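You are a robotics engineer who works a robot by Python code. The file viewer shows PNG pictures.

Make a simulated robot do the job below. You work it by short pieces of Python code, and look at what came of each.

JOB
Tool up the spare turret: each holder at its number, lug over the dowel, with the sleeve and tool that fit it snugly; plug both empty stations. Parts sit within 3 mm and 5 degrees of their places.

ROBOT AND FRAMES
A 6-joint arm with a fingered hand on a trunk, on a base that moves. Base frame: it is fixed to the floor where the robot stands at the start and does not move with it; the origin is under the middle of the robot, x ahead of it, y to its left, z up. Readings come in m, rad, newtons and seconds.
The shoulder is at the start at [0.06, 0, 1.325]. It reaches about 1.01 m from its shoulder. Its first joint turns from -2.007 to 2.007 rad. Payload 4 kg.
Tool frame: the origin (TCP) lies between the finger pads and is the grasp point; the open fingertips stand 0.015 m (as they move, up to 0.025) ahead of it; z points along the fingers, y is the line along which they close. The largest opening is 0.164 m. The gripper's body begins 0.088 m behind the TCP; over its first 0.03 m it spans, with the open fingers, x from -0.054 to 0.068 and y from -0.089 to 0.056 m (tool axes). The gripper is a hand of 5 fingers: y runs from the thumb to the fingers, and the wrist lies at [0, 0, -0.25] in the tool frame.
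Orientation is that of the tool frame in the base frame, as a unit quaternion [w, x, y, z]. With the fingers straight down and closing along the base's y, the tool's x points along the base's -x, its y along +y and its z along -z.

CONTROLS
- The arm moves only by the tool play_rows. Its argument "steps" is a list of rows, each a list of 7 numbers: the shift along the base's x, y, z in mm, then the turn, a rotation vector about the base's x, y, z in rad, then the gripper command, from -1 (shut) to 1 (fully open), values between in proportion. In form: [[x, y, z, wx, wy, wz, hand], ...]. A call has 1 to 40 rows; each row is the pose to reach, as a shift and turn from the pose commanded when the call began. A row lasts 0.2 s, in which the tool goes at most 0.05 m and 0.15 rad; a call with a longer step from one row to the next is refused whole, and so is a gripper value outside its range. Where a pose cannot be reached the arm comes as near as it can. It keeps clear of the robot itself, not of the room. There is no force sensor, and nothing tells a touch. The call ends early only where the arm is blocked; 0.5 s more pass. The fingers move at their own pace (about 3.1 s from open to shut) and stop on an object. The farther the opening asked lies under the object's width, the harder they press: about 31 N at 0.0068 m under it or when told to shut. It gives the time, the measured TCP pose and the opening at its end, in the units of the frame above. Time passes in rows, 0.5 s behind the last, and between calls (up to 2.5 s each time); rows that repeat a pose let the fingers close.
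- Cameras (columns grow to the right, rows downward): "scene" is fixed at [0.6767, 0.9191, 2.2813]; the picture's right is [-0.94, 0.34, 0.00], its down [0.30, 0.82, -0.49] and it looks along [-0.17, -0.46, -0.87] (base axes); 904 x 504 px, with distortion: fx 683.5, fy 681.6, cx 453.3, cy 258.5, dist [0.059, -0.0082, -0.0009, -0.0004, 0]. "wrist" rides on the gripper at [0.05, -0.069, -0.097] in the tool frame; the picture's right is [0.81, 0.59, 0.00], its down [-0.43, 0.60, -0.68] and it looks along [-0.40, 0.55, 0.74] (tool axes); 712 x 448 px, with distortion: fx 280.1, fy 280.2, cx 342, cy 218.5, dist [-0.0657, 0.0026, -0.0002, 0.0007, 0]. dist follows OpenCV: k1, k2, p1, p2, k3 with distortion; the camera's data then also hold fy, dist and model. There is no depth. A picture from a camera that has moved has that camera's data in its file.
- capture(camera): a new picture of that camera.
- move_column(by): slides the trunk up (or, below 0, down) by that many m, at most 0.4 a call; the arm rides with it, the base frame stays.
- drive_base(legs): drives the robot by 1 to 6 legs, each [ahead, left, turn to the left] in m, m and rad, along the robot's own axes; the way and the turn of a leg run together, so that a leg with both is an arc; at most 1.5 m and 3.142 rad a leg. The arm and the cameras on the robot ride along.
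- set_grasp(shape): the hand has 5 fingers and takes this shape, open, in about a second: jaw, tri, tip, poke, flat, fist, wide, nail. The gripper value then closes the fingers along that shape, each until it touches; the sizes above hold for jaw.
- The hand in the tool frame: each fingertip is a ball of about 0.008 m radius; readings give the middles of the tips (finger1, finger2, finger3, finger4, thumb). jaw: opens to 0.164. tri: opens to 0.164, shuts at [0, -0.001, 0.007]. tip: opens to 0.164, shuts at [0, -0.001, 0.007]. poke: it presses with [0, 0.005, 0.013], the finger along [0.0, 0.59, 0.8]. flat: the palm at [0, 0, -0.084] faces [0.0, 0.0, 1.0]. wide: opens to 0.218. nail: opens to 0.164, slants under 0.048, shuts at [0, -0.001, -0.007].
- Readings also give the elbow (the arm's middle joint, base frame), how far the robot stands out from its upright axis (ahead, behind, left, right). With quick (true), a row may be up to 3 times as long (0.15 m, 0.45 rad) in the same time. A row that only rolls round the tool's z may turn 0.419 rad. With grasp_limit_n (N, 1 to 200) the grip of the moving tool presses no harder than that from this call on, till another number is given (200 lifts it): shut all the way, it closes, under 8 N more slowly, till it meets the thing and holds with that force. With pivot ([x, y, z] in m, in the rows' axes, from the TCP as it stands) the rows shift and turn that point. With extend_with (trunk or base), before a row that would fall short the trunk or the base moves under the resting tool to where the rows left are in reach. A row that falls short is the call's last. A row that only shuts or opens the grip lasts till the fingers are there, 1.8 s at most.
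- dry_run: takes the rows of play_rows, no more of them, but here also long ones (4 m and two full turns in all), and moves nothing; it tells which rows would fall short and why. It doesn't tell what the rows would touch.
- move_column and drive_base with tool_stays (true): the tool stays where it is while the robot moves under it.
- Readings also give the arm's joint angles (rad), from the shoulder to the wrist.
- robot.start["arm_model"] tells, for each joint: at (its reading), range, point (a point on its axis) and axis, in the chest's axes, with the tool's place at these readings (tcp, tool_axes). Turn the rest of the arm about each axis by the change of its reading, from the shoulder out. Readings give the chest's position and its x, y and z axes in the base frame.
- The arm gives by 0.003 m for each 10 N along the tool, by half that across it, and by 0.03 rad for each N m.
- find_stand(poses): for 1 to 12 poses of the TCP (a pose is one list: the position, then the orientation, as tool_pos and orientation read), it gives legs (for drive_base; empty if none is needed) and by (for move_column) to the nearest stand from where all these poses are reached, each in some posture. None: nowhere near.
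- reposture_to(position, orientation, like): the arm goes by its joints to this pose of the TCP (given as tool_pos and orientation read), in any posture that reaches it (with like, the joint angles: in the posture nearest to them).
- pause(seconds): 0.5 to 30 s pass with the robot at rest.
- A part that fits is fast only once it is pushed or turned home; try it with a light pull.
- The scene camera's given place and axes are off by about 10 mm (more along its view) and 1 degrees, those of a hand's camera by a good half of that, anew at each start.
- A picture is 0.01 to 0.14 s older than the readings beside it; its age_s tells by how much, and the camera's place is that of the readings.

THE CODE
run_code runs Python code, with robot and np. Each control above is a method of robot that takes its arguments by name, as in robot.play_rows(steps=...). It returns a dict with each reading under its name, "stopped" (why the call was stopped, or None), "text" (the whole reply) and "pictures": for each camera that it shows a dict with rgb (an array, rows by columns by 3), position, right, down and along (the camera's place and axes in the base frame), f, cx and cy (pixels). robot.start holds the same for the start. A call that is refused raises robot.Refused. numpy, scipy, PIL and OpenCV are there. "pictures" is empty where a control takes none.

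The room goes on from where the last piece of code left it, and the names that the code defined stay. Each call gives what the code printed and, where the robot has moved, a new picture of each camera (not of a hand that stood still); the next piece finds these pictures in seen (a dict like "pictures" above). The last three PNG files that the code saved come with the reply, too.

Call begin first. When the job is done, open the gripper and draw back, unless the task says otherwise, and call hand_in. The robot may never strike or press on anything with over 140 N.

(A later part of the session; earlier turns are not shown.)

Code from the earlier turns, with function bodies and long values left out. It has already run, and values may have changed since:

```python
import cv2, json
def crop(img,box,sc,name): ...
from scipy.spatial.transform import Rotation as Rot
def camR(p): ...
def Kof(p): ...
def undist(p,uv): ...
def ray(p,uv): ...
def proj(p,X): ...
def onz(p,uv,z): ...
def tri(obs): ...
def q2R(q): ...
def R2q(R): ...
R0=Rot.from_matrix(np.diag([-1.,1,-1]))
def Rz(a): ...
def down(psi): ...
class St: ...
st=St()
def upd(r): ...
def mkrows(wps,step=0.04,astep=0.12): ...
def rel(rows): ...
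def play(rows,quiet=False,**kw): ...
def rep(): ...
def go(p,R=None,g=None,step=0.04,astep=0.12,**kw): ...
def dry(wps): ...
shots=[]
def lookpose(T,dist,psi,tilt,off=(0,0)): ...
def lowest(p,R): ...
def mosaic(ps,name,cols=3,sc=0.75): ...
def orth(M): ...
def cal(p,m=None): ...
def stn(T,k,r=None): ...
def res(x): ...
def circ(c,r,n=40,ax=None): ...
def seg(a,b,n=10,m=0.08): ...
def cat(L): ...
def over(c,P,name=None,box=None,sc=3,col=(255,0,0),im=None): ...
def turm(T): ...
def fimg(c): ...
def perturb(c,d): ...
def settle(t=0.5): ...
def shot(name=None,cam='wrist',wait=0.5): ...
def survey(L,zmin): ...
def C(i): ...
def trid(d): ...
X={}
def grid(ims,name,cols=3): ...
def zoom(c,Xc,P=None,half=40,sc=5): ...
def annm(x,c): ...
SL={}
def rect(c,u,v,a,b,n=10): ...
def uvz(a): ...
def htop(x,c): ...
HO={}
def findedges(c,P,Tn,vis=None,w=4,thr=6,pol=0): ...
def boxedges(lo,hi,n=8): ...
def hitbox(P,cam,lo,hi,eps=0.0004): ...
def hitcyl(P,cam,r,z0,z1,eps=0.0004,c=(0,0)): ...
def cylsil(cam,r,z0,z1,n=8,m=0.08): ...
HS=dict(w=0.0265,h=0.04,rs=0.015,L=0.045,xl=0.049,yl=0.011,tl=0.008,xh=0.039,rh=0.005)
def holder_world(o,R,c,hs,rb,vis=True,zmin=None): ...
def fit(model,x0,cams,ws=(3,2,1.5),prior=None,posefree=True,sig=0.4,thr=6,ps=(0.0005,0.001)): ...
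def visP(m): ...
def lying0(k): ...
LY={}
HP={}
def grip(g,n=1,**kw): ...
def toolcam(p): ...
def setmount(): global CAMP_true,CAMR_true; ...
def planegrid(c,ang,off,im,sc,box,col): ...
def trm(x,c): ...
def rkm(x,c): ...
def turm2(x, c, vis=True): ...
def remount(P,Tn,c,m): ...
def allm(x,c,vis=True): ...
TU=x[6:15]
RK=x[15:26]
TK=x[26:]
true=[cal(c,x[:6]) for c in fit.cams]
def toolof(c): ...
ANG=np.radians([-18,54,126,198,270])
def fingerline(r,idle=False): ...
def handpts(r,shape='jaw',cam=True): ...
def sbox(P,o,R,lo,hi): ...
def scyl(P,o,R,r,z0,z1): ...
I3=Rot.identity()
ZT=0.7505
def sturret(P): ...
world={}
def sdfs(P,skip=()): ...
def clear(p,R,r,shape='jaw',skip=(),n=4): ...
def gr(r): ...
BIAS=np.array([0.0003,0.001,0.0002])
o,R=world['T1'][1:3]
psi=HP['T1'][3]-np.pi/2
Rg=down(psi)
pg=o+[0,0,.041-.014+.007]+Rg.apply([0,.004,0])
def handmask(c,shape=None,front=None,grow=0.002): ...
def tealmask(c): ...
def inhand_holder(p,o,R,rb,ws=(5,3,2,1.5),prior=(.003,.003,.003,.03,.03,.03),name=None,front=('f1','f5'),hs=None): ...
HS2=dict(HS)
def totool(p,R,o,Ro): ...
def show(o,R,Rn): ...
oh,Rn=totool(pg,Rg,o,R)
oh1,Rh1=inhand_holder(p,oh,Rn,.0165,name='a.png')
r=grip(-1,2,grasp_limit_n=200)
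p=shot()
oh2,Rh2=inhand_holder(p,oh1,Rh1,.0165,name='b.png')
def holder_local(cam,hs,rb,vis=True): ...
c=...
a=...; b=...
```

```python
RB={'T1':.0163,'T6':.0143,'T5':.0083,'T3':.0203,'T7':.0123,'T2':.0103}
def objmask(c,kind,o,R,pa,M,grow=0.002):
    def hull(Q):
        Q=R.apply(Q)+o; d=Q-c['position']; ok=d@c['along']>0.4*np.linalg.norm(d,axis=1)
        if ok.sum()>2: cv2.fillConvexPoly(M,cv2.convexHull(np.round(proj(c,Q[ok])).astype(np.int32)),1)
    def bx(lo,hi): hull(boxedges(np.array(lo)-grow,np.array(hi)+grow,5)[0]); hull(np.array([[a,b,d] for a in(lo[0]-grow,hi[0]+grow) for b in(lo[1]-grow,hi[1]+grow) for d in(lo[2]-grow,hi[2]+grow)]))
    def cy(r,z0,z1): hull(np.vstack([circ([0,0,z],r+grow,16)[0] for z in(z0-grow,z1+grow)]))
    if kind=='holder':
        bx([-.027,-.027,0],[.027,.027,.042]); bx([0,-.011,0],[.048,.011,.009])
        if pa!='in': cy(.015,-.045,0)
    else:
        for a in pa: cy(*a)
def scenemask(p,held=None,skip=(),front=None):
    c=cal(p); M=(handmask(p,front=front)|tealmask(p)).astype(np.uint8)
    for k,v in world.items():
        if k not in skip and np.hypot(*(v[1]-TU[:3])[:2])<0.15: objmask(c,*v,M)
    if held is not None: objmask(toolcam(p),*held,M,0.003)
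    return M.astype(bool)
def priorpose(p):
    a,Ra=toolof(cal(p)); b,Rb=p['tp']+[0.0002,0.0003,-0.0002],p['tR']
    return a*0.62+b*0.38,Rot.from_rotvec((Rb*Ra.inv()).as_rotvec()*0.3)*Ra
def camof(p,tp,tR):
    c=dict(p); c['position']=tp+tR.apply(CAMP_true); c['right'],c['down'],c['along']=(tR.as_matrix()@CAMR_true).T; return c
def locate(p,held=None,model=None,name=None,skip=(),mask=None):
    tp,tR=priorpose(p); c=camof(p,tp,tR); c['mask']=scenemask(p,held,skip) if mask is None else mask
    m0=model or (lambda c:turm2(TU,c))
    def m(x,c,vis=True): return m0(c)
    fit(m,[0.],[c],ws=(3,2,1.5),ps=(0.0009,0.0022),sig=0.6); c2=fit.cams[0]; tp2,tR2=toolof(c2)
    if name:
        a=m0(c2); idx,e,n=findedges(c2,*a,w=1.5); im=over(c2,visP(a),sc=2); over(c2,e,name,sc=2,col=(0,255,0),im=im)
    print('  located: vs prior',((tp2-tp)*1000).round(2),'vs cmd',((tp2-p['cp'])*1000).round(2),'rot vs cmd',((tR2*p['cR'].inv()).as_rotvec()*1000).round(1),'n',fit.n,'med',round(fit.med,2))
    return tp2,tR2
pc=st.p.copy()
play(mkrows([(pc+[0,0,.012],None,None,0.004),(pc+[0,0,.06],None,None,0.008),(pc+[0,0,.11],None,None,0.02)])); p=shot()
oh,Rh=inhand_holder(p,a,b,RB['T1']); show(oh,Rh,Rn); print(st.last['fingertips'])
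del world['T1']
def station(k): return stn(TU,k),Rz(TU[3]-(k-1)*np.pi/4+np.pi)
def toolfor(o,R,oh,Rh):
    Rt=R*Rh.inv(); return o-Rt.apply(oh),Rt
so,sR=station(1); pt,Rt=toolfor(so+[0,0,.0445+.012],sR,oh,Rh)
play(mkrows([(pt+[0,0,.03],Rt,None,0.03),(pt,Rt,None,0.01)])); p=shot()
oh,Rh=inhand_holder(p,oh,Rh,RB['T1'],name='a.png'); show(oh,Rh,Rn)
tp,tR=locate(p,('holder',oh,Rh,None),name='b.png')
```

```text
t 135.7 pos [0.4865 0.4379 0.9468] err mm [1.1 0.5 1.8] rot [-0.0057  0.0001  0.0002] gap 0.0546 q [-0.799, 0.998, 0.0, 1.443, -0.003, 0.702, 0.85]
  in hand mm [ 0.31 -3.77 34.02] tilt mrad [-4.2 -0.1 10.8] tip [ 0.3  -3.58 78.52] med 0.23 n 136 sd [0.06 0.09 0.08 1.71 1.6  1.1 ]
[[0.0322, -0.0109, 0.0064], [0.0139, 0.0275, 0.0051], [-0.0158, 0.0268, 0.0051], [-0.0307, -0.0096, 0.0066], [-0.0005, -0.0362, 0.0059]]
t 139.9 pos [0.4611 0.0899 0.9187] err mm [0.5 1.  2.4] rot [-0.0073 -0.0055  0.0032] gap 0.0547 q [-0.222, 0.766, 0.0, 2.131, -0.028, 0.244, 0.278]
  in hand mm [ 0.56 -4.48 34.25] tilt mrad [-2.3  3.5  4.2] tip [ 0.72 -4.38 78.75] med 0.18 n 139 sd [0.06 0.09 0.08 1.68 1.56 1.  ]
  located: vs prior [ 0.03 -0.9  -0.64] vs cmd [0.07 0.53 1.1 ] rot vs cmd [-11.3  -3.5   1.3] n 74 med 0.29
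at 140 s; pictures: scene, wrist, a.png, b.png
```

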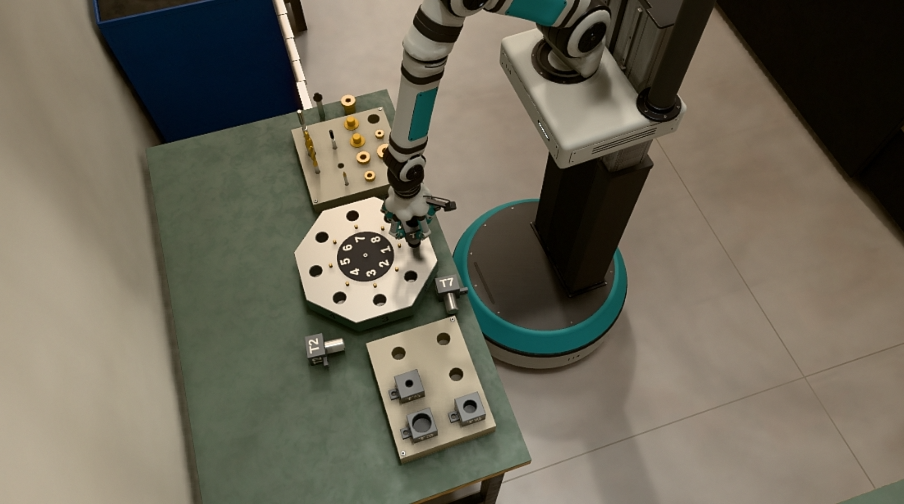

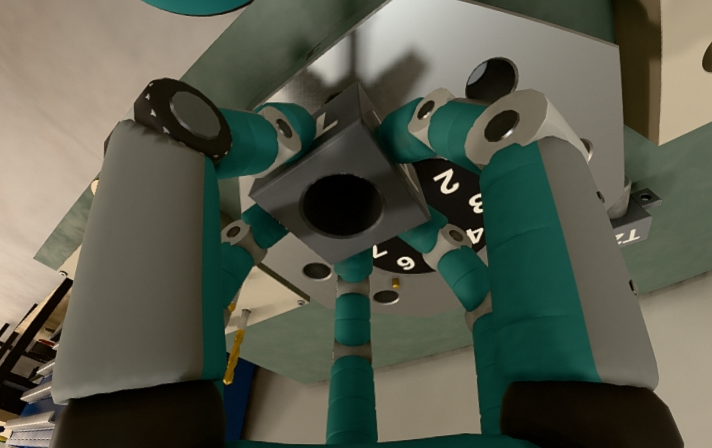

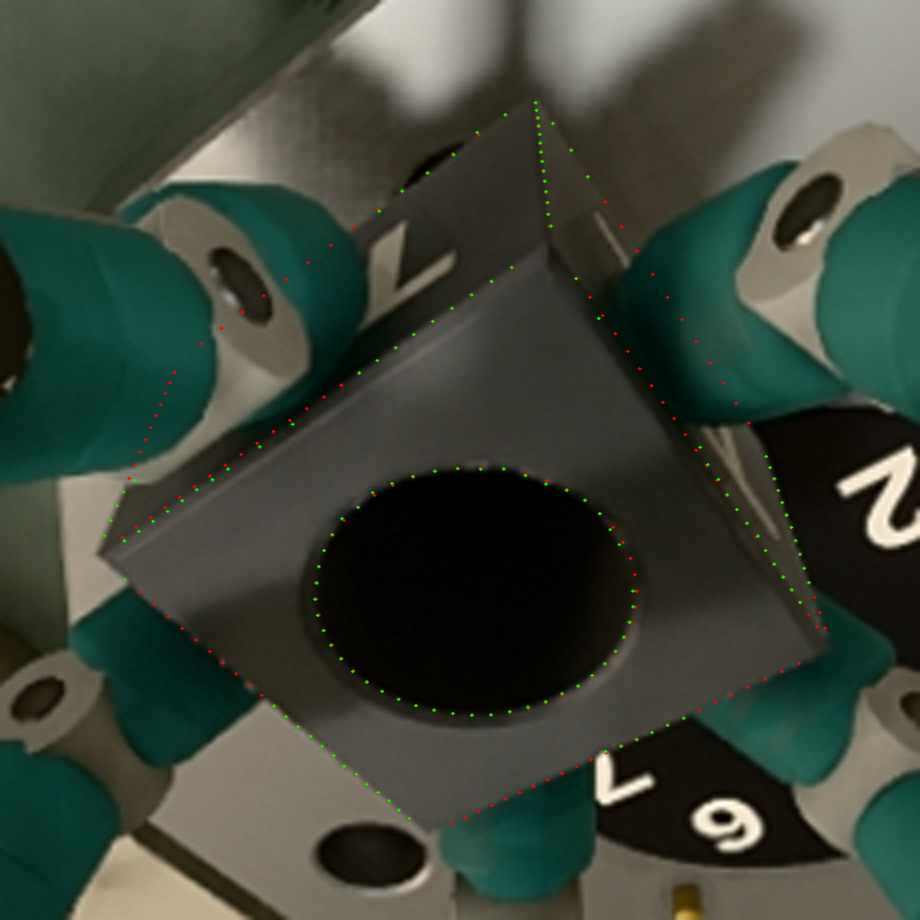

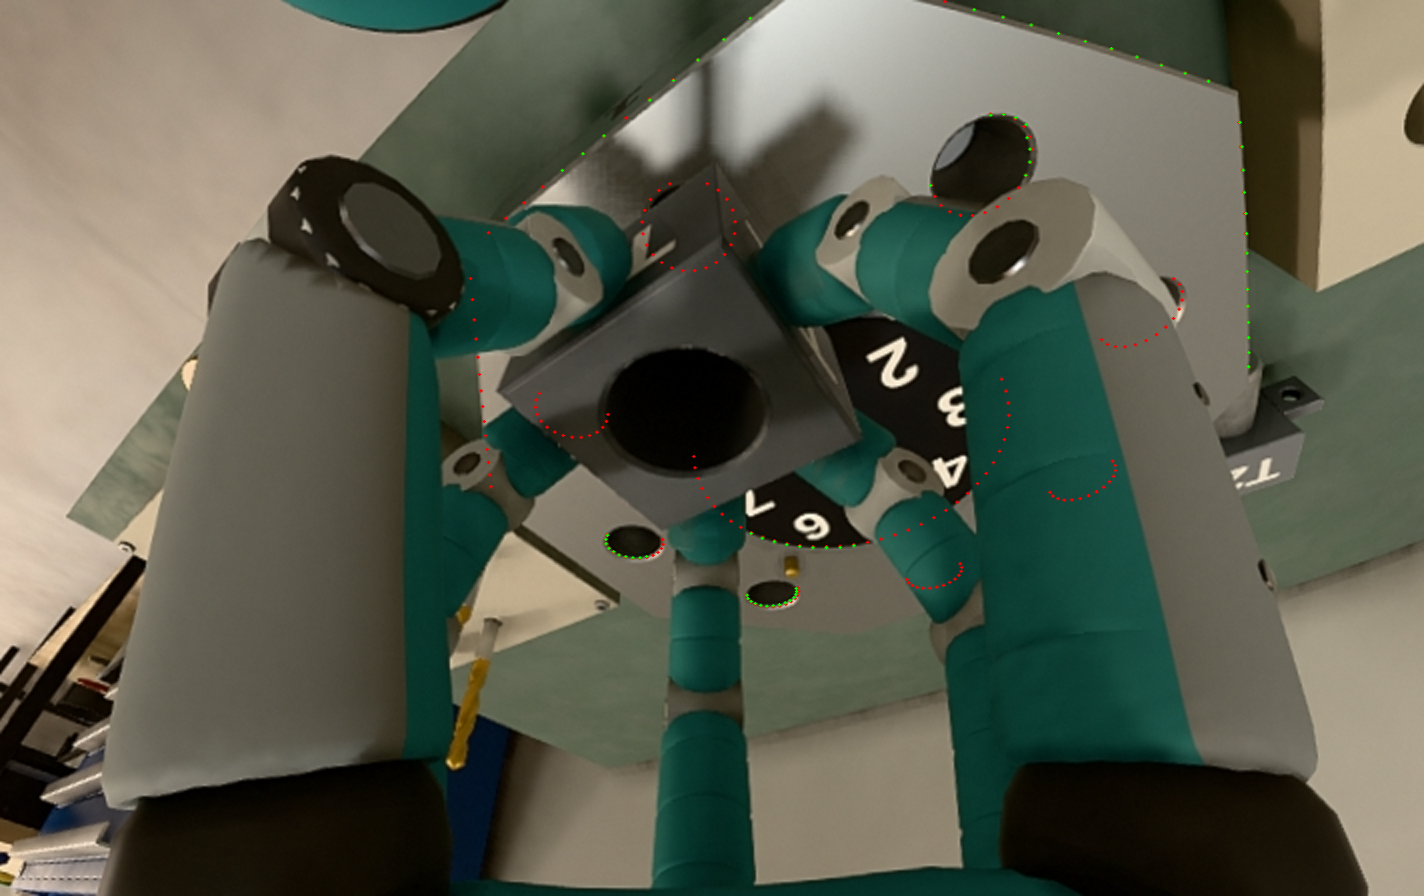

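```python
class H: pass
def measure_holder(k,name=None):
    p=shot(); H.oh,H.Rh=inhand_holder(p,H.oh,H.Rh,RB[k],name=name); 
    tp,tR=locate(p,('holder',H.oh,H.Rh,None),name='b.png' if name else None)
    H.o,H.R=tp+tR.apply(H.oh),tR*H.Rh; H.tp=tp
    so,sR=station(int(k[1])); tip=H.o+H.R.apply([0,0,-.0445])
    print('  in hand',(H.oh*1000).round(2),'| body err',((H.o-so)*1000).round(2),'tip err',((tip-so)*1000).round(2),'rot err',((H.R*sR.inv()).as_rotvec()*1000).round(1),'gap',st.last['finger_gap'])
def correct_to(o,R,gain=1.0,step=0.005):
    "move so that the held part's measured pose H.o,H.R becomes o,R"
    dR=Rot.from_rotvec((R*H.R.inv()).as_rotvec()*gain); newtp=o+dR.apply(H.tp-H.o); d=newtp-H.tp; d[:2]*=gain
    go(st.p+d,dR*st.R,step=step,quiet=True)
H.oh,H.Rh=oh,Rh; H.o,H.R,H.tp=tp+tR.apply(oh),tR*Rh,tp
for i in range(2):
    correct_to(so+[0,0,.0445+.004],sR,0.9); measure_holder('T1')
```

```text
located: vs prior [-0.31 -0.73 -0.19] vs cmd [-0.68  0.54  0.93] rot vs cmd [-4.  -4.7 -0.4] n 70 med 0.23
  in hand [ 0.6  -4.63 34.21] | body err [-0.92  0.38 48.36] tip err [-0.94  0.66  3.86] rot err [ 6.4  0.5 -2. ] gap 0.0547
  located: vs prior [-0.09 -0.22 -0.51] vs cmd [-0.75 -0.15  1.02] rot vs cmd [-7.8 -1.4 -0.7] n 72 med 0.21
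  in hand [ 0.58 -4.59 34.26] | body err [-0.23 -0.82 48.55] tip err [-0.31 -0.94  4.05] rot err [-2.8  1.8 -1. ] gap 0.0547
at 143 s; pictures: scene, wrist
```

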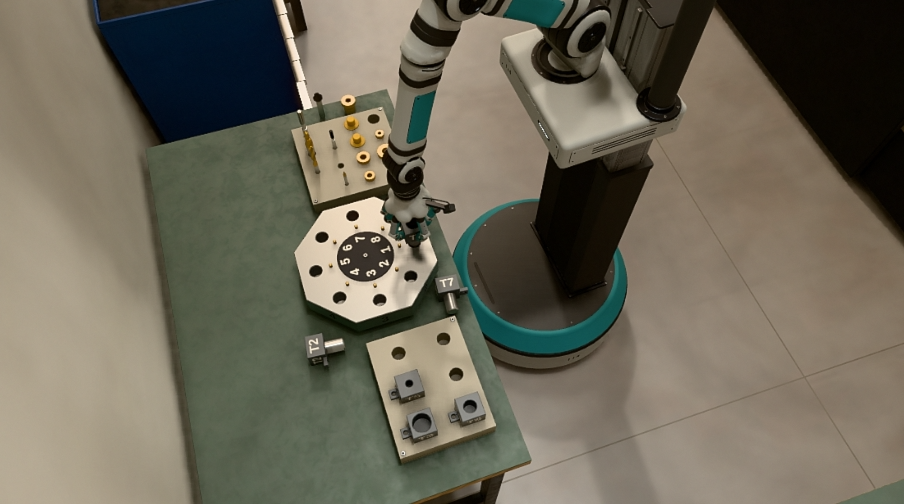

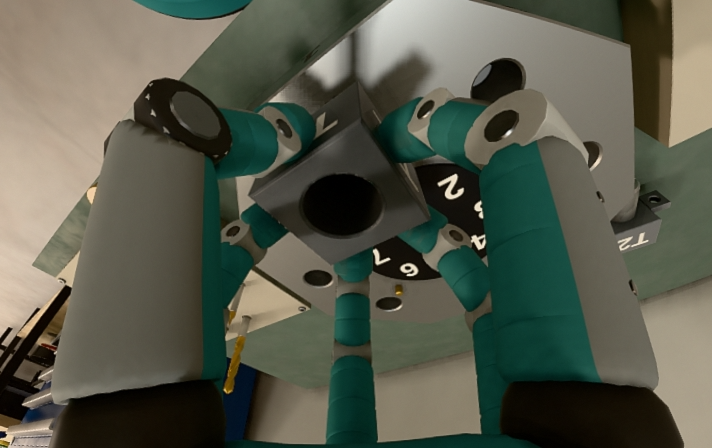

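```python
correct_to(so+[0,0,.0445+.002],sR,0.5)
def lower(dz,step=0.002): go(st.p-[0,0,dz],st.R,step=step,quiet=True)
lower(0.009); measure_holder('T1')
if H.o[2]-so[2]<0.0395:
    lower(0.022,0.003); measure_holder('T1')
```

```text
located: vs prior [ 0.55 -0.36 -0.8 ] vs cmd [-0.04  0.17  0.92] rot vs cmd [-9.1 -0.2 -2.3] n 76 med 0.3
  in hand [ 0.57 -4.56 34.26] | body err [ 0.6  -0.11 37.41] tip err [ 0.53 -0.24 -7.09] rot err [-3.1  1.5 -2.4] gap 0.0547
  located: vs prior [-0.63 -0.69 -0.65] vs cmd [-0.42  0.31  0.98] rot vs cmd [-9.  -1.5 -2.5] n 79 med 0.29
  in hand [ 0.43 -4.48 34.35] | body err [ 0.33 -0.12 15.37] tip err [  0.39  -0.35 -29.13] rot err [-5.3 -1.2 -4.6] gap 0.0546
at 148 s; pictures: scene, wrist
```

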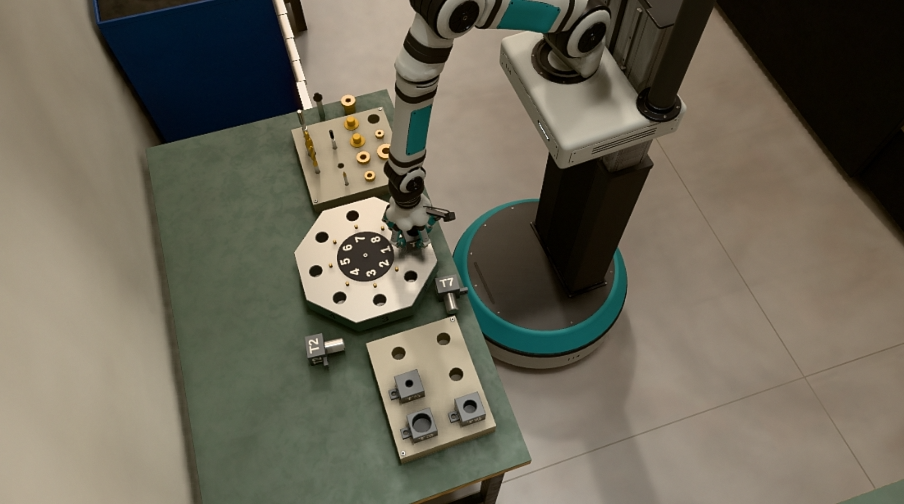

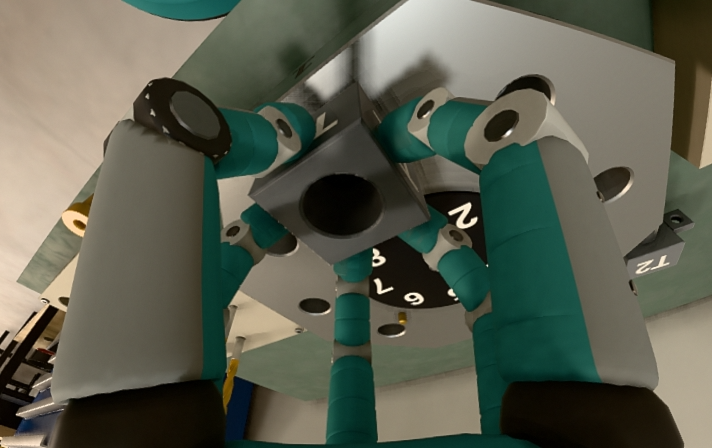

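```python
lower(0.011); measure_holder('T1')
if H.o[2]-so[2]<0.006:
    lower(H.o[2]-so[2]+0.0015,0.0015); measure_holder('T1'); rep()
    if H.o[2]-so[2]<0.001:
        grip(gr(.043),2); print(st.last['fingertips']); measure_holder('T1')
        go(st.p+[0,0,.05],st.R,step=0.01); world['T1']=('holder',so,sR,'in')
```

```text
located: vs prior [ 0.04 -0.59 -0.97] vs cmd [-0.47  0.09  1.15] rot vs cmd [-9.8 -1.7 -1.5] n 83 med 0.35
  in hand [ 0.23 -4.35 34.34] | body err [ 0.42 -0.56  4.55] tip err [  0.59  -1.09 -39.94] rot err [-11.8  -4.   -5.7] gap 0.0546
  located: vs prior [-0.55 -0.33 -0.1 ] vs cmd [-0.11  0.53  3.24] rot vs cmd [-6.3 -0.2 -2.3] n 71 med 0.35
  in hand [ 0.23 -4.5  34.23] | body err [ 0.58 -0.    0.7 ] tip err [  0.41  -0.26 -43.8 ] rot err [-5.9  3.7 -4.8] gap 0.0548
t 151.3 pos [0.4623 0.0904 0.8614] err mm [0.3 1.9 4. ] rot [-0.0055  0.0014 -0.0033] gap 0.0548 q [-0.218, 0.929, 0.0, 2.047, -0.01, 0.168, 0.267]
[[0.0415, -0.0139, 0.0062], [0.0252, 0.0348, 0.0069], [-0.0254, 0.035, 0.0064], [-0.0405, -0.0139, 0.0057], [0.0005, -0.043, 0.0061]]
  located: vs prior [-0.69 -0.75 -0.39] vs cmd [-0.51  0.87  1.36] rot vs cmd [-8.3  1.4 -3.3] n 68 med 0.31
  in hand [-0.03 -4.04 32.34] | body err [0.58 0.01 0.72] tip err [  0.34  -0.26 -43.78] rot err [-6.1  5.4 -3.2] gap 0.0704
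t 154.9 pos [0.462  0.0883 0.9095] err mm [ 0.  -0.2  2.1] rot [-0.0055  0.0014 -0.0033] gap 0.0704 q [-0.216, 0.794, 0.0, 2.114, -0.009, 0.237, 0.264]
at 155 s; pictures: scene, wrist
```

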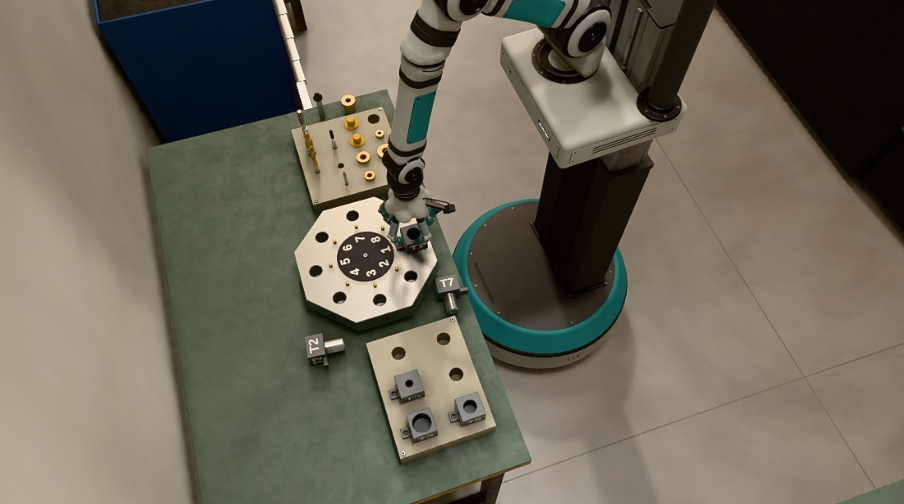

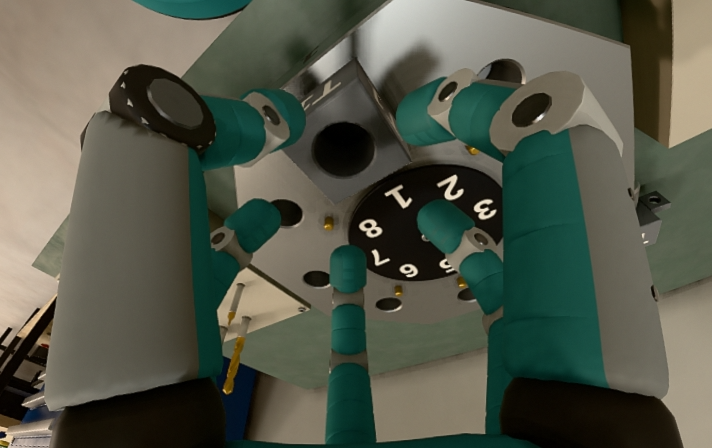

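```python
def psi_of(R): 
    y=R.apply([0,1,0]); return np.arctan2(y[1],y[0])-np.pi/2
def wrap_psi(psi,p):
    "psi equivalent within the wrist's range at p"
    q1=-np.arctan2(p[1],p[0]-0.06); c=-1.571-q1; return (psi-c+np.pi)%(2*np.pi)-np.pi+c
def travel(p1,R1,zs,g=None,step=0.035,endstep=0.015):
    "up to zs, across with the yaw inside the wrist's range, down"
    a=wrap_psi(psi_of(st.R),st.p); b=wrap_psi(psi_of(R1),p1); W=[]
    A=np.r_[st.p[:2],max(zs,st.p[2])]; B=np.r_[p1[:2],max(zs,p1[2])]
    if A[2]>st.p[2]+1e-4: W.append((A,st.R,None,0.02))
    ta=down(a).inv()*st.R; tb=down(b).inv()*R1; n=int(abs(b-a)/0.8)+1
    for i in range(1,n+1):
        t=i/n; W.append((A+(B-A)*t,down(a+(b-a)*t)*ta*Rot.from_rotvec((ta.inv()*tb).as_rotvec()*t),g,step))
    if B[2]>p1[2]+1e-4: W.append((p1,R1,g,endstep))
    return play(mkrows(W,astep=0.14),quiet=True)
def pick_holder(k,side,r0=.044,depth=.014):
    "side: angle of the thumb about the holder's axis, 0 = lug side"
    o,R=world[k][1:3]; Rg=R*Rz(side+np.pi/2)*R0; pg=o+[0,0,.042-depth+.007]+Rg.apply([0,.004,0])
    print(k,'clear',clear(pg,Rg,r0),'psi',wrap_psi(psi_of(Rg),pg))
    travel(pg+[0,0,.04]-BIAS,Rg,0.95,gr(r0)); p=shot()
    oh,Rn=totool(pg,Rg,o,R); H.Rn=Rn
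    a,b=inhand_holder(p,oh+[0,0,.04],Rn,RB[k],front=None,ws=(6,4,2,1.5)); show(a,b,Rn)
    d=st.R.apply(a-oh); yaw=(b*Rn.inv()).as_rotvec()[2]
    assert np.hypot(d[0],d[1])<0.005 and abs(d[2]+.04)<0.004
    go(st.p+d,st.R*Rz(yaw*0.7),step=0.008,quiet=True); p=shot()
    a,b=inhand_holder(p,oh,Rn,RB[k]); show(a,b,Rn)
    grip(-1,2,grasp_limit_n=200); print(st.last['finger_gap'],st.last['fingertips'])
    pc=st.p.copy(); play(mkrows([(pc+[0,0,.012],None,None,0.004),(pc+[0,0,.06],None,None,0.008),(pc+[0,0,.11],None,None,0.02)]),quiet=True); p=shot()
    H.oh,H.Rh=inhand_holder(p,a,b,RB[k],name='a.png'); show(H.oh,H.Rh,Rn); del world[k]
def place_holder(k):
    so,sR=station(int(k[1])); pt,Rt=toolfor(so+[0,0,.0445+.012],sR,H.oh,H.Rh)
    print('clear',clear(toolfor(so,sR,H.oh,H.Rh)[0],Rt,.043))
    travel(pt-BIAS,Rt,0.975); measure_holder(k)
    correct_to(so+[0,0,.0445+.004],sR,0.8); measure_holder(k)
    for i in range(3):
        e=np.hypot(*(H.o+H.R.apply([0,0,-.0445])-so)[:2])
        correct_to(so+[0,0,.0445+.003],sR,0.6)
        if e<0.001: break
        measure_holder(k)
    lower(0.010); measure_holder(k); assert H.o[2]-so[2]<0.0395
    lower(H.o[2]-so[2]-0.016,0.003); measure_holder(k); assert H.o[2]-so[2]<0.018
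    yaw=(H.R*sR.inv()).as_rotvec()[2]
    if abs(yaw)>0.008: go(st.p,Rz(-yaw)*st.R,quiet=True)
    lower(H.o[2]-so[2]-0.005); measure_holder(k); assert H.o[2]-so[2]<0.007
    lower(H.o[2]-so[2]+0.0005,0.0015); measure_holder(k); assert H.o[2]-so[2]<0.0015
    grip(gr(.043),2); measure_holder(k); world[k]=('holder',so,sR,'in')
    go(st.p+[0,0,.05],st.R,step=0.01)
for k in('T5','T6','T3'): world[k]=('holder',np.r_[HP[k][:2],0.8008],Rz(HP[k][3]),'in')
pick_holder('T5',0)
```

```text
T5 clear [(3.9, 'T3', 'f4'), (4.6, 'T5', 'f2t'), (21.3, 'rack', 'f1t'), (36.0, 'T6', 'f3')] psi 1.528738231379126
  in hand mm [-0.79 -5.27 75.95] tilt mrad [17.8 -4.2  4.9] tip [ -0.98  -6.06 120.44] med 0.3 n 202 sd [0.08 0.08 0.11 2.13 2.1  1.35]
  in hand mm [ 0.16 -3.58 34.73] tilt mrad [10.   2.1  2.3] tip [ 0.25 -4.02 79.23] med 0.17 n 182 sd [0.05 0.06 0.06 1.46 1.31 0.96]
0.056 [[0.0308, -0.0088, 0.0053], [0.0126, 0.0263, 0.004], [-0.0123, 0.0267, 0.0035], [-0.0324, -0.0083, 0.0058], [-0.0003, -0.036, 0.0058]]
  in hand mm [-0.11 -5.34 34.45] tilt mrad [2.7 2.2 1. ] tip [-0.02 -5.46 78.95] med 0.21 n 151 sd [0.05 0.06 0.07 1.48 1.45 0.97]
at 170 s; pictures: scene, wrist, a.png
```

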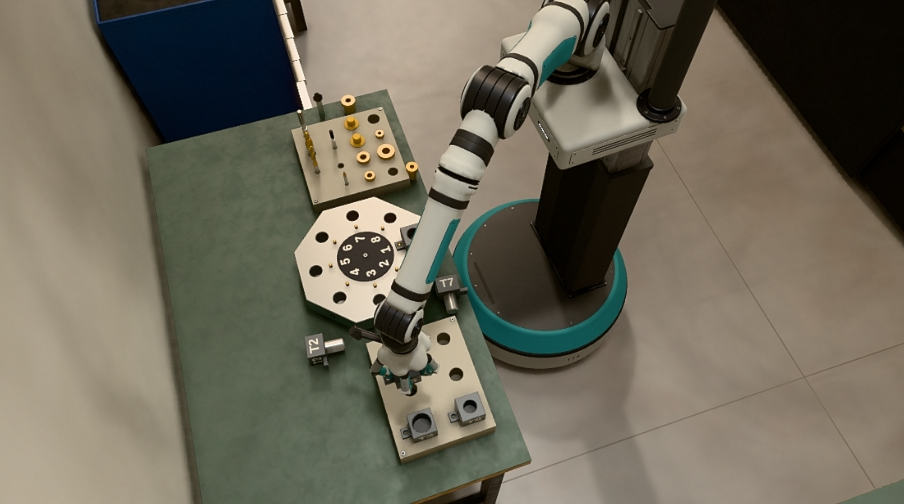

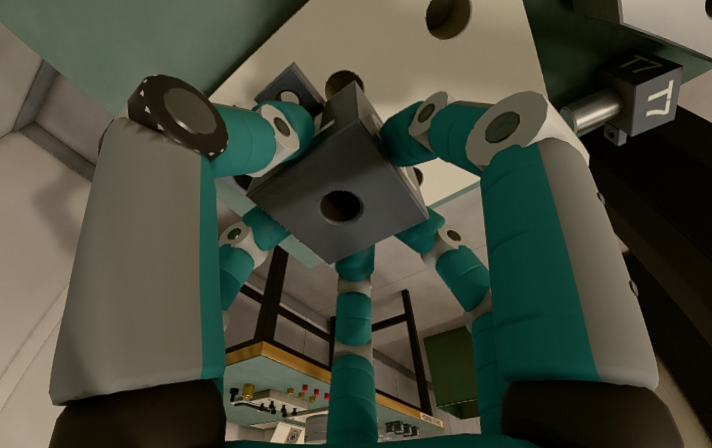

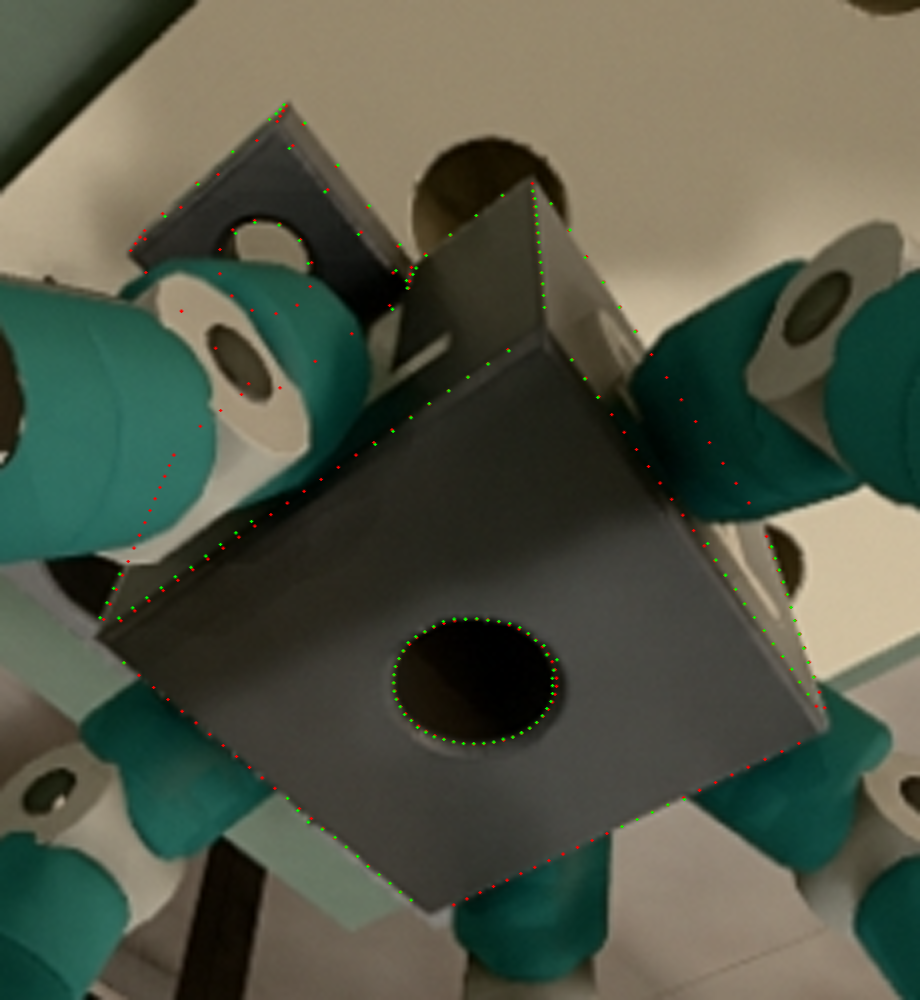

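```python
place_holder('T5')
```

```text
clear [(7.3, 'dowel', 'f5t'), (19.3, 'turret', 'f1t'), (21.8, 'disc', 'f5t'), (94.6, 'table', 'f1t')]
  located: vs prior [-1.14 -0.01 -0.77] vs cmd [-1.1   0.05 -0.21] rot vs cmd [-1.4 -0.2  2.7] n 29 med 0.15
  in hand [-0.2  -6.74 34.98] | body err [-2.8  -1.05 55.56] tip err [-3.31 -0.95 11.06] rot err [ 2.4 11.6 12.8] gap 0.0575
  located: vs prior [-0.43  0.42 -0.34] vs cmd [-1.05 -0.02  0.05] rot vs cmd [-5.1  0.7 -1.5] n 35 med 0.21
  in hand [-0.22 -6.68 35.1 ] | body err [-0.41 -0.39 48.64] tip err [-0.53 -0.49  4.14] rot err [-2.2  2.6 -0.6] gap 0.0575
  located: vs prior [-0.49  0.33 -1.03] vs cmd [-0.93  0.32 -0.2 ] rot vs cmd [-2.7  0.8  0.4] n 37 med 0.52
  in hand [-0.28 -6.75 35.11] | body err [-0.1   0.21 37.25] tip err [-0.23  0.21 -7.25] rot err [0.  2.8 2.2] gap 0.0575
  located: vs prior [-0.56  0.49  0.38] vs cmd [-1.28  0.44 -0.45] rot vs cmd [-7.7  1.2 -1.9] n 27 med 0.2
  in hand [-0.41 -6.7  35.15] | body err [-0.42  0.03 15.72] tip err [ -0.57  -0.31 -28.78] rot err [-7.8  3.2  1.2] gap 0.0575
  located: vs prior [-1.01 -0.23 -0.37] vs cmd [-1.07  0.45  0.09] rot vs cmd [-7.1  2.7  0.8] n 21 med 0.26
  in hand [-0.25 -6.66 35.17] | body err [-0.21  0.2   5.53] tip err [ -0.38   0.08 -38.97] rot err [-2.7  3.9  5.7] gap 0.0575
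  located: vs prior [-0.65 -0.05  0.14] vs cmd [-0.17  0.52  0.73] rot vs cmd [-4.5  3.4 -0.1] n 14 med 0.21
  in hand [-0.03 -6.79 35.06] | body err [0.55 0.6  0.24] tip err [  0.19   0.73 -44.26] rot err [3.  7.9 2.9] gap 0.0575
  located: vs prior [-0.87 -0.74 -0.57] vs cmd [-0.7   0.02 -0.28] rot vs cmd [-5.7  5.8  0.5] n 17 med 0.33
  in hand [-0.26 -6.37 34.83] | body err [ 0.34 -0.19 -0.52] tip err [ -0.17  -0.42 -45.01] rot err [-5.2 11.6 -1.3] gap 0.0701
t 191.2 pos [0.7137 0.079  0.9127] err mm [0.4 0.2 2.3] rot [-0.0043  0.0038  0.0002] gap 0.0701 q [-0.122, 1.178, 0.0, 1.182, -0.012, 0.77, 0.183]
at 191 s; pictures: scene, wrist
```

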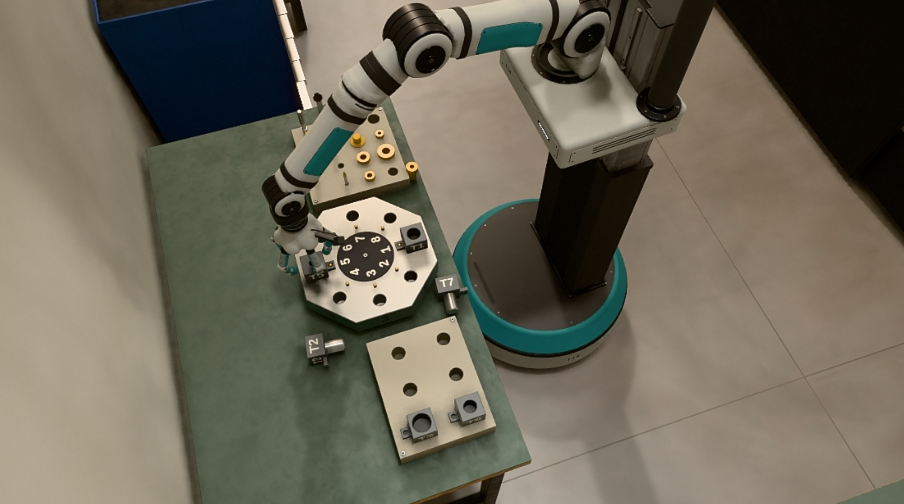

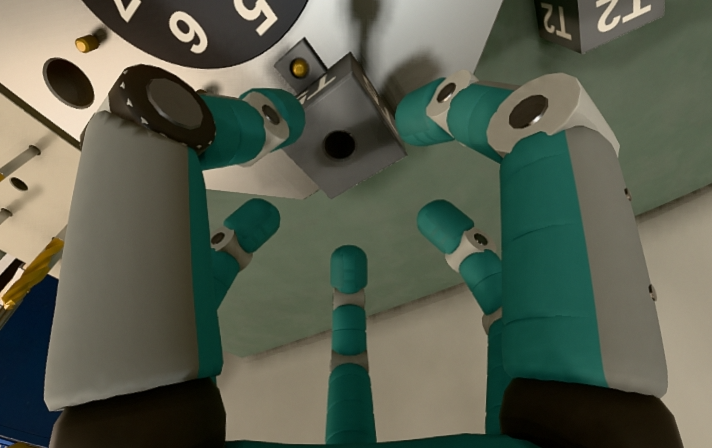

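```python
pick_holder('T6',np.pi); place_holder('T6')
```

```text
T6 clear [(4.6, 'T6', 'f2t'), (21.3, 'rack', 'f1t'), (25.0, 'T3', 'f2'), (70.3, 'table', 'f1t')] psi -1.6165498466001704
  in hand mm [ 1.54 -2.92 76.52] tilt mrad [ 7.5 -0.7 -1.9] tip [  1.51  -3.25 121.02] med 0.19 n 161 sd [0.09 0.08 0.11 1.87 2.45 1.49]
  in hand mm [-0.82 -4.05 34.24] tilt mrad [ 7.3 -4.8 -5.9] tip [-1.03 -4.38 78.74] med 0.23 n 167 sd [0.07 0.06 0.07 1.33 1.56 0.99]
0.0562 [[0.0309, -0.009, 0.0061], [0.0131, 0.0261, 0.0041], [-0.0121, 0.026, 0.0045], [-0.0313, -0.0102, 0.0069], [0.0001, -0.0369, 0.0065]]
  in hand mm [-0.46 -6.05 33.58] tilt mrad [-6.3  9.7  0. ] tip [-0.03 -5.77 78.07] med 0.24 n 137 sd [0.06 0.09 0.08 1.76 1.54 1.03]
clear [(14.7, 'T5', 'f3'), (17.4, 'dowel', 'f3t'), (18.1, 'turret', 'f2t'), (21.1, 'disc', 'f2t')]
  located: vs prior [-0.03  0.11 -0.16] vs cmd [-0.76  0.21  0.57] rot vs cmd [ 2.3 -0.2 -1.6] n 70 med 0.29
  in hand [-0.36 -6.89 33.72] | body err [-0.57 -1.41 56.73] tip err [-0.59 -1.35 12.23] rot err [  1.4   0.4 -14. ] gap 0.0571
  located: vs prior [-0.42  0.58 -0.45] vs cmd [-0.72  0.45  0.71] rot vs cmd [ 4.4  3.7 -3.8] n 71 med 0.2
  in hand [-0.35 -7.26 33.78] | body err [ 0.05 -0.25 48.55] tip err [-0.02 -0.35  4.05] rot err [-2.3  1.4 -5.7] gap 0.057
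  located: vs prior [-0.58 -0.2  -0.32] vs cmd [-0.97  0.84  0.66] rot vs cmd [ 1.1 -0.   1.2] n 70 med 0.43
  in hand [-0.46 -7.16 33.87] | body err [-0.05  0.37 37.39] tip err [ 0.16  0.27 -7.11] rot err [-2.3 -4.6  1.5] gap 0.057
  located: vs prior [-0.36  0.58 -0.69] vs cmd [-0.85  0.26  1.16] rot vs cmd [5.  0.4 1.2] n 66 med 0.25
  in hand [-0.62 -6.98 33.68] | body err [ 0.04  0.17 16.68] tip err [  0.2    0.66 -27.82] rot err [10.9 -3.5 -0.4] gap 0.0569
  located: vs prior [ 0.39 -0.64 -0.67] vs cmd [-0.94  0.38  0.37] rot vs cmd [3.8 0.4 0.1] n 69 med 0.4
  in hand [-0.5  -6.95 33.78] | body err [-0.16  0.18  4.11] tip err [ -0.13   0.5  -40.38] rot err [ 7.3 -0.7 -2.5] gap 0.057
  located: vs prior [-0.34 -0.33 -0.4 ] vs cmd [-0.94  0.62  1.92] rot vs cmd [1.1 0.5 2. ] n 57 med 0.36
  in hand [-0.43 -6.91 33.71] | body err [-0.22  0.32  1.13] tip err [ -0.22   0.46 -43.37] rot err [2.9 0.1 0.6] gap 0.057
  located: vs prior [ 0.15  0.6  -0.21] vs cmd [-0.65  0.63  0.72] rot vs cmd [0.7 1.1 2.1] n 56 med 0.3
  in hand [-0.66 -6.72 32.94] | body err [0.06 0.62 0.7 ] tip err [  0.32   0.52 -43.8 ] rot err [-2.2 -5.7  6. ] gap 0.0706
t 225.5 pos [ 0.6616 -0.0033  0.9103] err mm [0.4 0.3 1.7] rot [0.0002 0.0007 0.0003] gap 0.0706 q [0.009, 1.052, 0.0, 1.459, 0.005, 0.616, -2.344]
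at 226 s; pictures: scene, wrist, a.png
```

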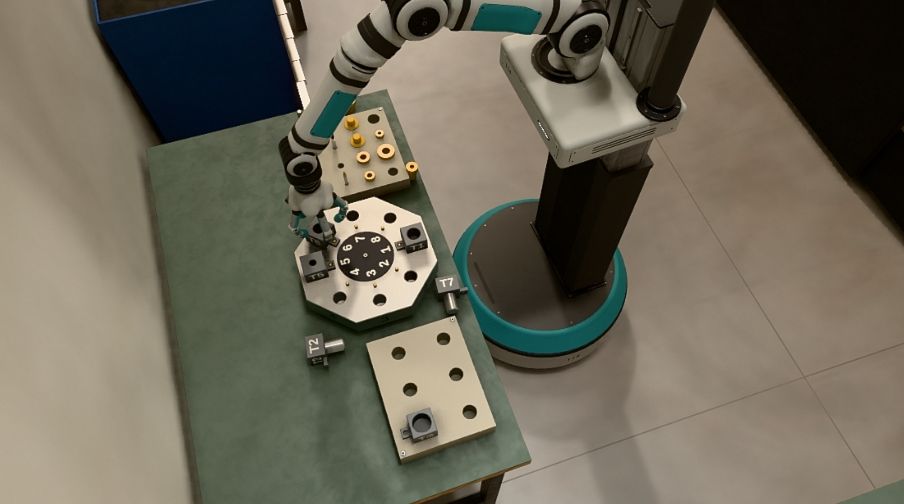

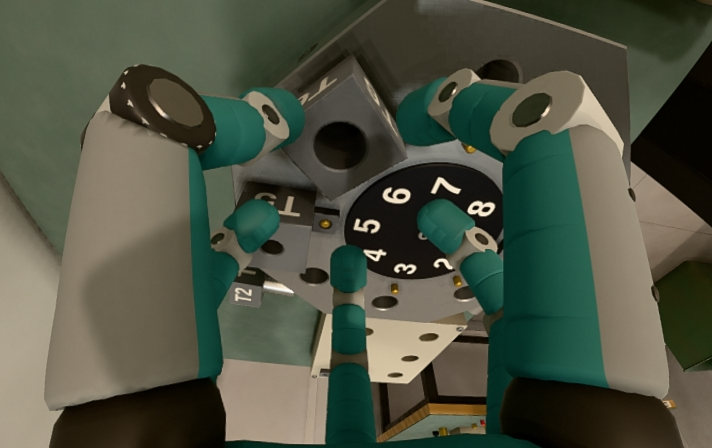

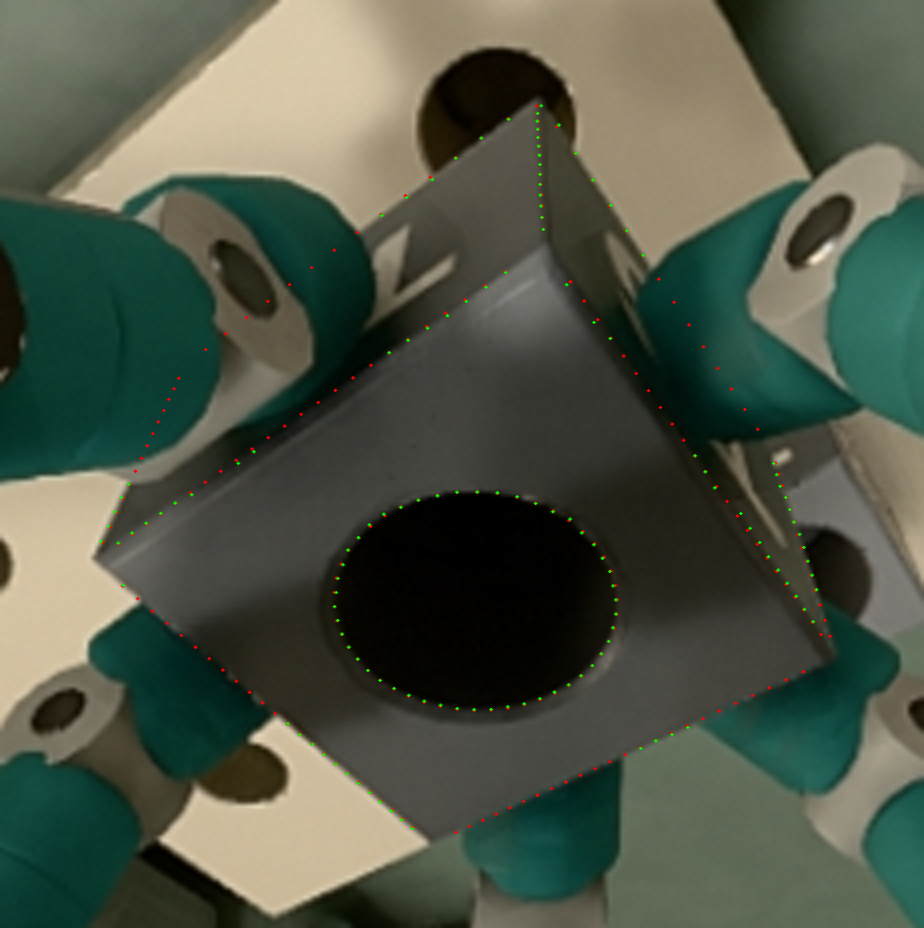

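```python
pick_holder('T3',np.pi); place_holder('T3')
```

```text
T3 clear [(4.6, 'T3', 'f2t'), (21.3, 'rack', 'f1t'), (70.3, 'table', 'f1t'), (210.9, 'turret', 'f4')] psi -1.615980655334102
  in hand mm [ 0.29 -6.39 74.91] tilt mrad [ 5.9 13.6 30.7] tip [  0.9   -6.65 119.4 ] med 0.61 n 41 sd [0.1  0.16 0.43 4.15 2.97 3.38]
  in hand mm [ 0.3  -5.42 30.93] tilt mrad [ 1.1 -8.9 21.6] tip [-0.09 -5.47 75.43] med 0.6 n 20 sd [0.16 0.14 0.53 4.45 4.16 5.08]
0.0 [[0.01, -0.0045, 0.008], [0.0088, 0.0067, 0.0093], [0.0, 0.0028, 0.0087], [-0.0077, -0.0024, 0.0106], [0.0001, -0.0067, 0.0076]]
  in hand mm [ 1.76 -5.75 29.64] tilt mrad [ 21.6  -2.  -15.8] tip [ 1.67 -6.71 74.13] med 0.15 n 13 sd [ 0.14  0.18  0.44 21.65  3.1   4.24]
clear [(13.8, 'turret', 'f5t'), (14.2, 'dowel', 'f2t'), (19.0, 'disc', 'f2t'), (59.7, 'rack', 'f5t')]
  located: vs prior [-0.29  0.66 -0.42] vs cmd [ 11.83 321.45  28.58] rot vs cmd [  13.3   18.4 1574.8] n 58 med 0.32
  in hand [ 1.6  -5.77 31.5 ] | body err [  3.78 317.29  83.12] tip err [  3.07 318.19  38.63] rot err [  28.3   -3.1 1549.1] gap 0.0
  located: vs prior [-0.02  0.66 -0.46] vs cmd [ 20.37 572.78  61.63] rot vs cmd [  56.5   35.7 2783.2] n 52 med 0.41
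  in hand [ 2.09 -7.02 30.49] | body err [  3.94 312.54  82.66] tip err [  3.39 314.01  38.19] rot err [  35.8  -15.5 1530.5] gap 0.0
  located: vs prior [-0.09  0.66 -0.48] vs cmd [ 26.62 761.24  96.05] rot vs cmd [  -85.6   -33.4 -2594.6] n 56 med 0.32
  in hand [ 2.7  -7.86 29.08] | body err [  4.51 311.75  83.4 ] tip err [  3.73 313.94  38.96] rot err [  52.8  -22.2 1482.1] gap 0.0
  located: vs prior [ 0.46  0.46 -0.24] vs cmd [ 32.09 948.81 131.5 ] rot vs cmd [  -83.9   -31.7 -1717.2] n 58 med 0.3
  in hand [ 2.54 -8.81 27.68] | body err [  3.57 309.79  84.46] tip err [  2.94 311.72  40.01] rot err [  45.9  -19.5 1434.8] gap 0.0
  located: vs prior [ 0.53  0.65 -0.6 ] vs cmd [  37.96 1137.53  167.99] rot vs cmd [ -75.3  -21.4 -864.8] n 58 med 0.31
  in hand [ 2.27 -8.12 28.83] | body err [  4.99 309.33  82.93] tip err [  4.83 310.84  38.46] rot err [  30.5  -21.2 1420.7] gap 0.0
  located: vs prior [-0.58  0.61 -0.5 ] vs cmd [  38.62 1136.78  168.26] rot vs cmd [ -75.3  -20.7 -866.1] n 55 med 0.37
  in hand [ 2.16 -8.84 28.  ] | body err [  4.92 308.59  74.04] tip err [  3.05 308.15  29.59] rot err [  22.7   41.5 1456.5] gap 0.0
Traceback (most recent call last):
  File "code31", line 1, in <module>
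    pick_holder('T3',np.pi); place_holder('T3')
                             ~~~~~~~~~~~~^^^^^^
  File "code28", line 41, in place_holder
    lower(0.010); measure_holder(k); assert H.o[2]-so[2]<0.0395
                                            ^^^^^^^^^^^^^^^^^^^
AssertionError
at 253 s; pictures: scene, wrist, a.png
```

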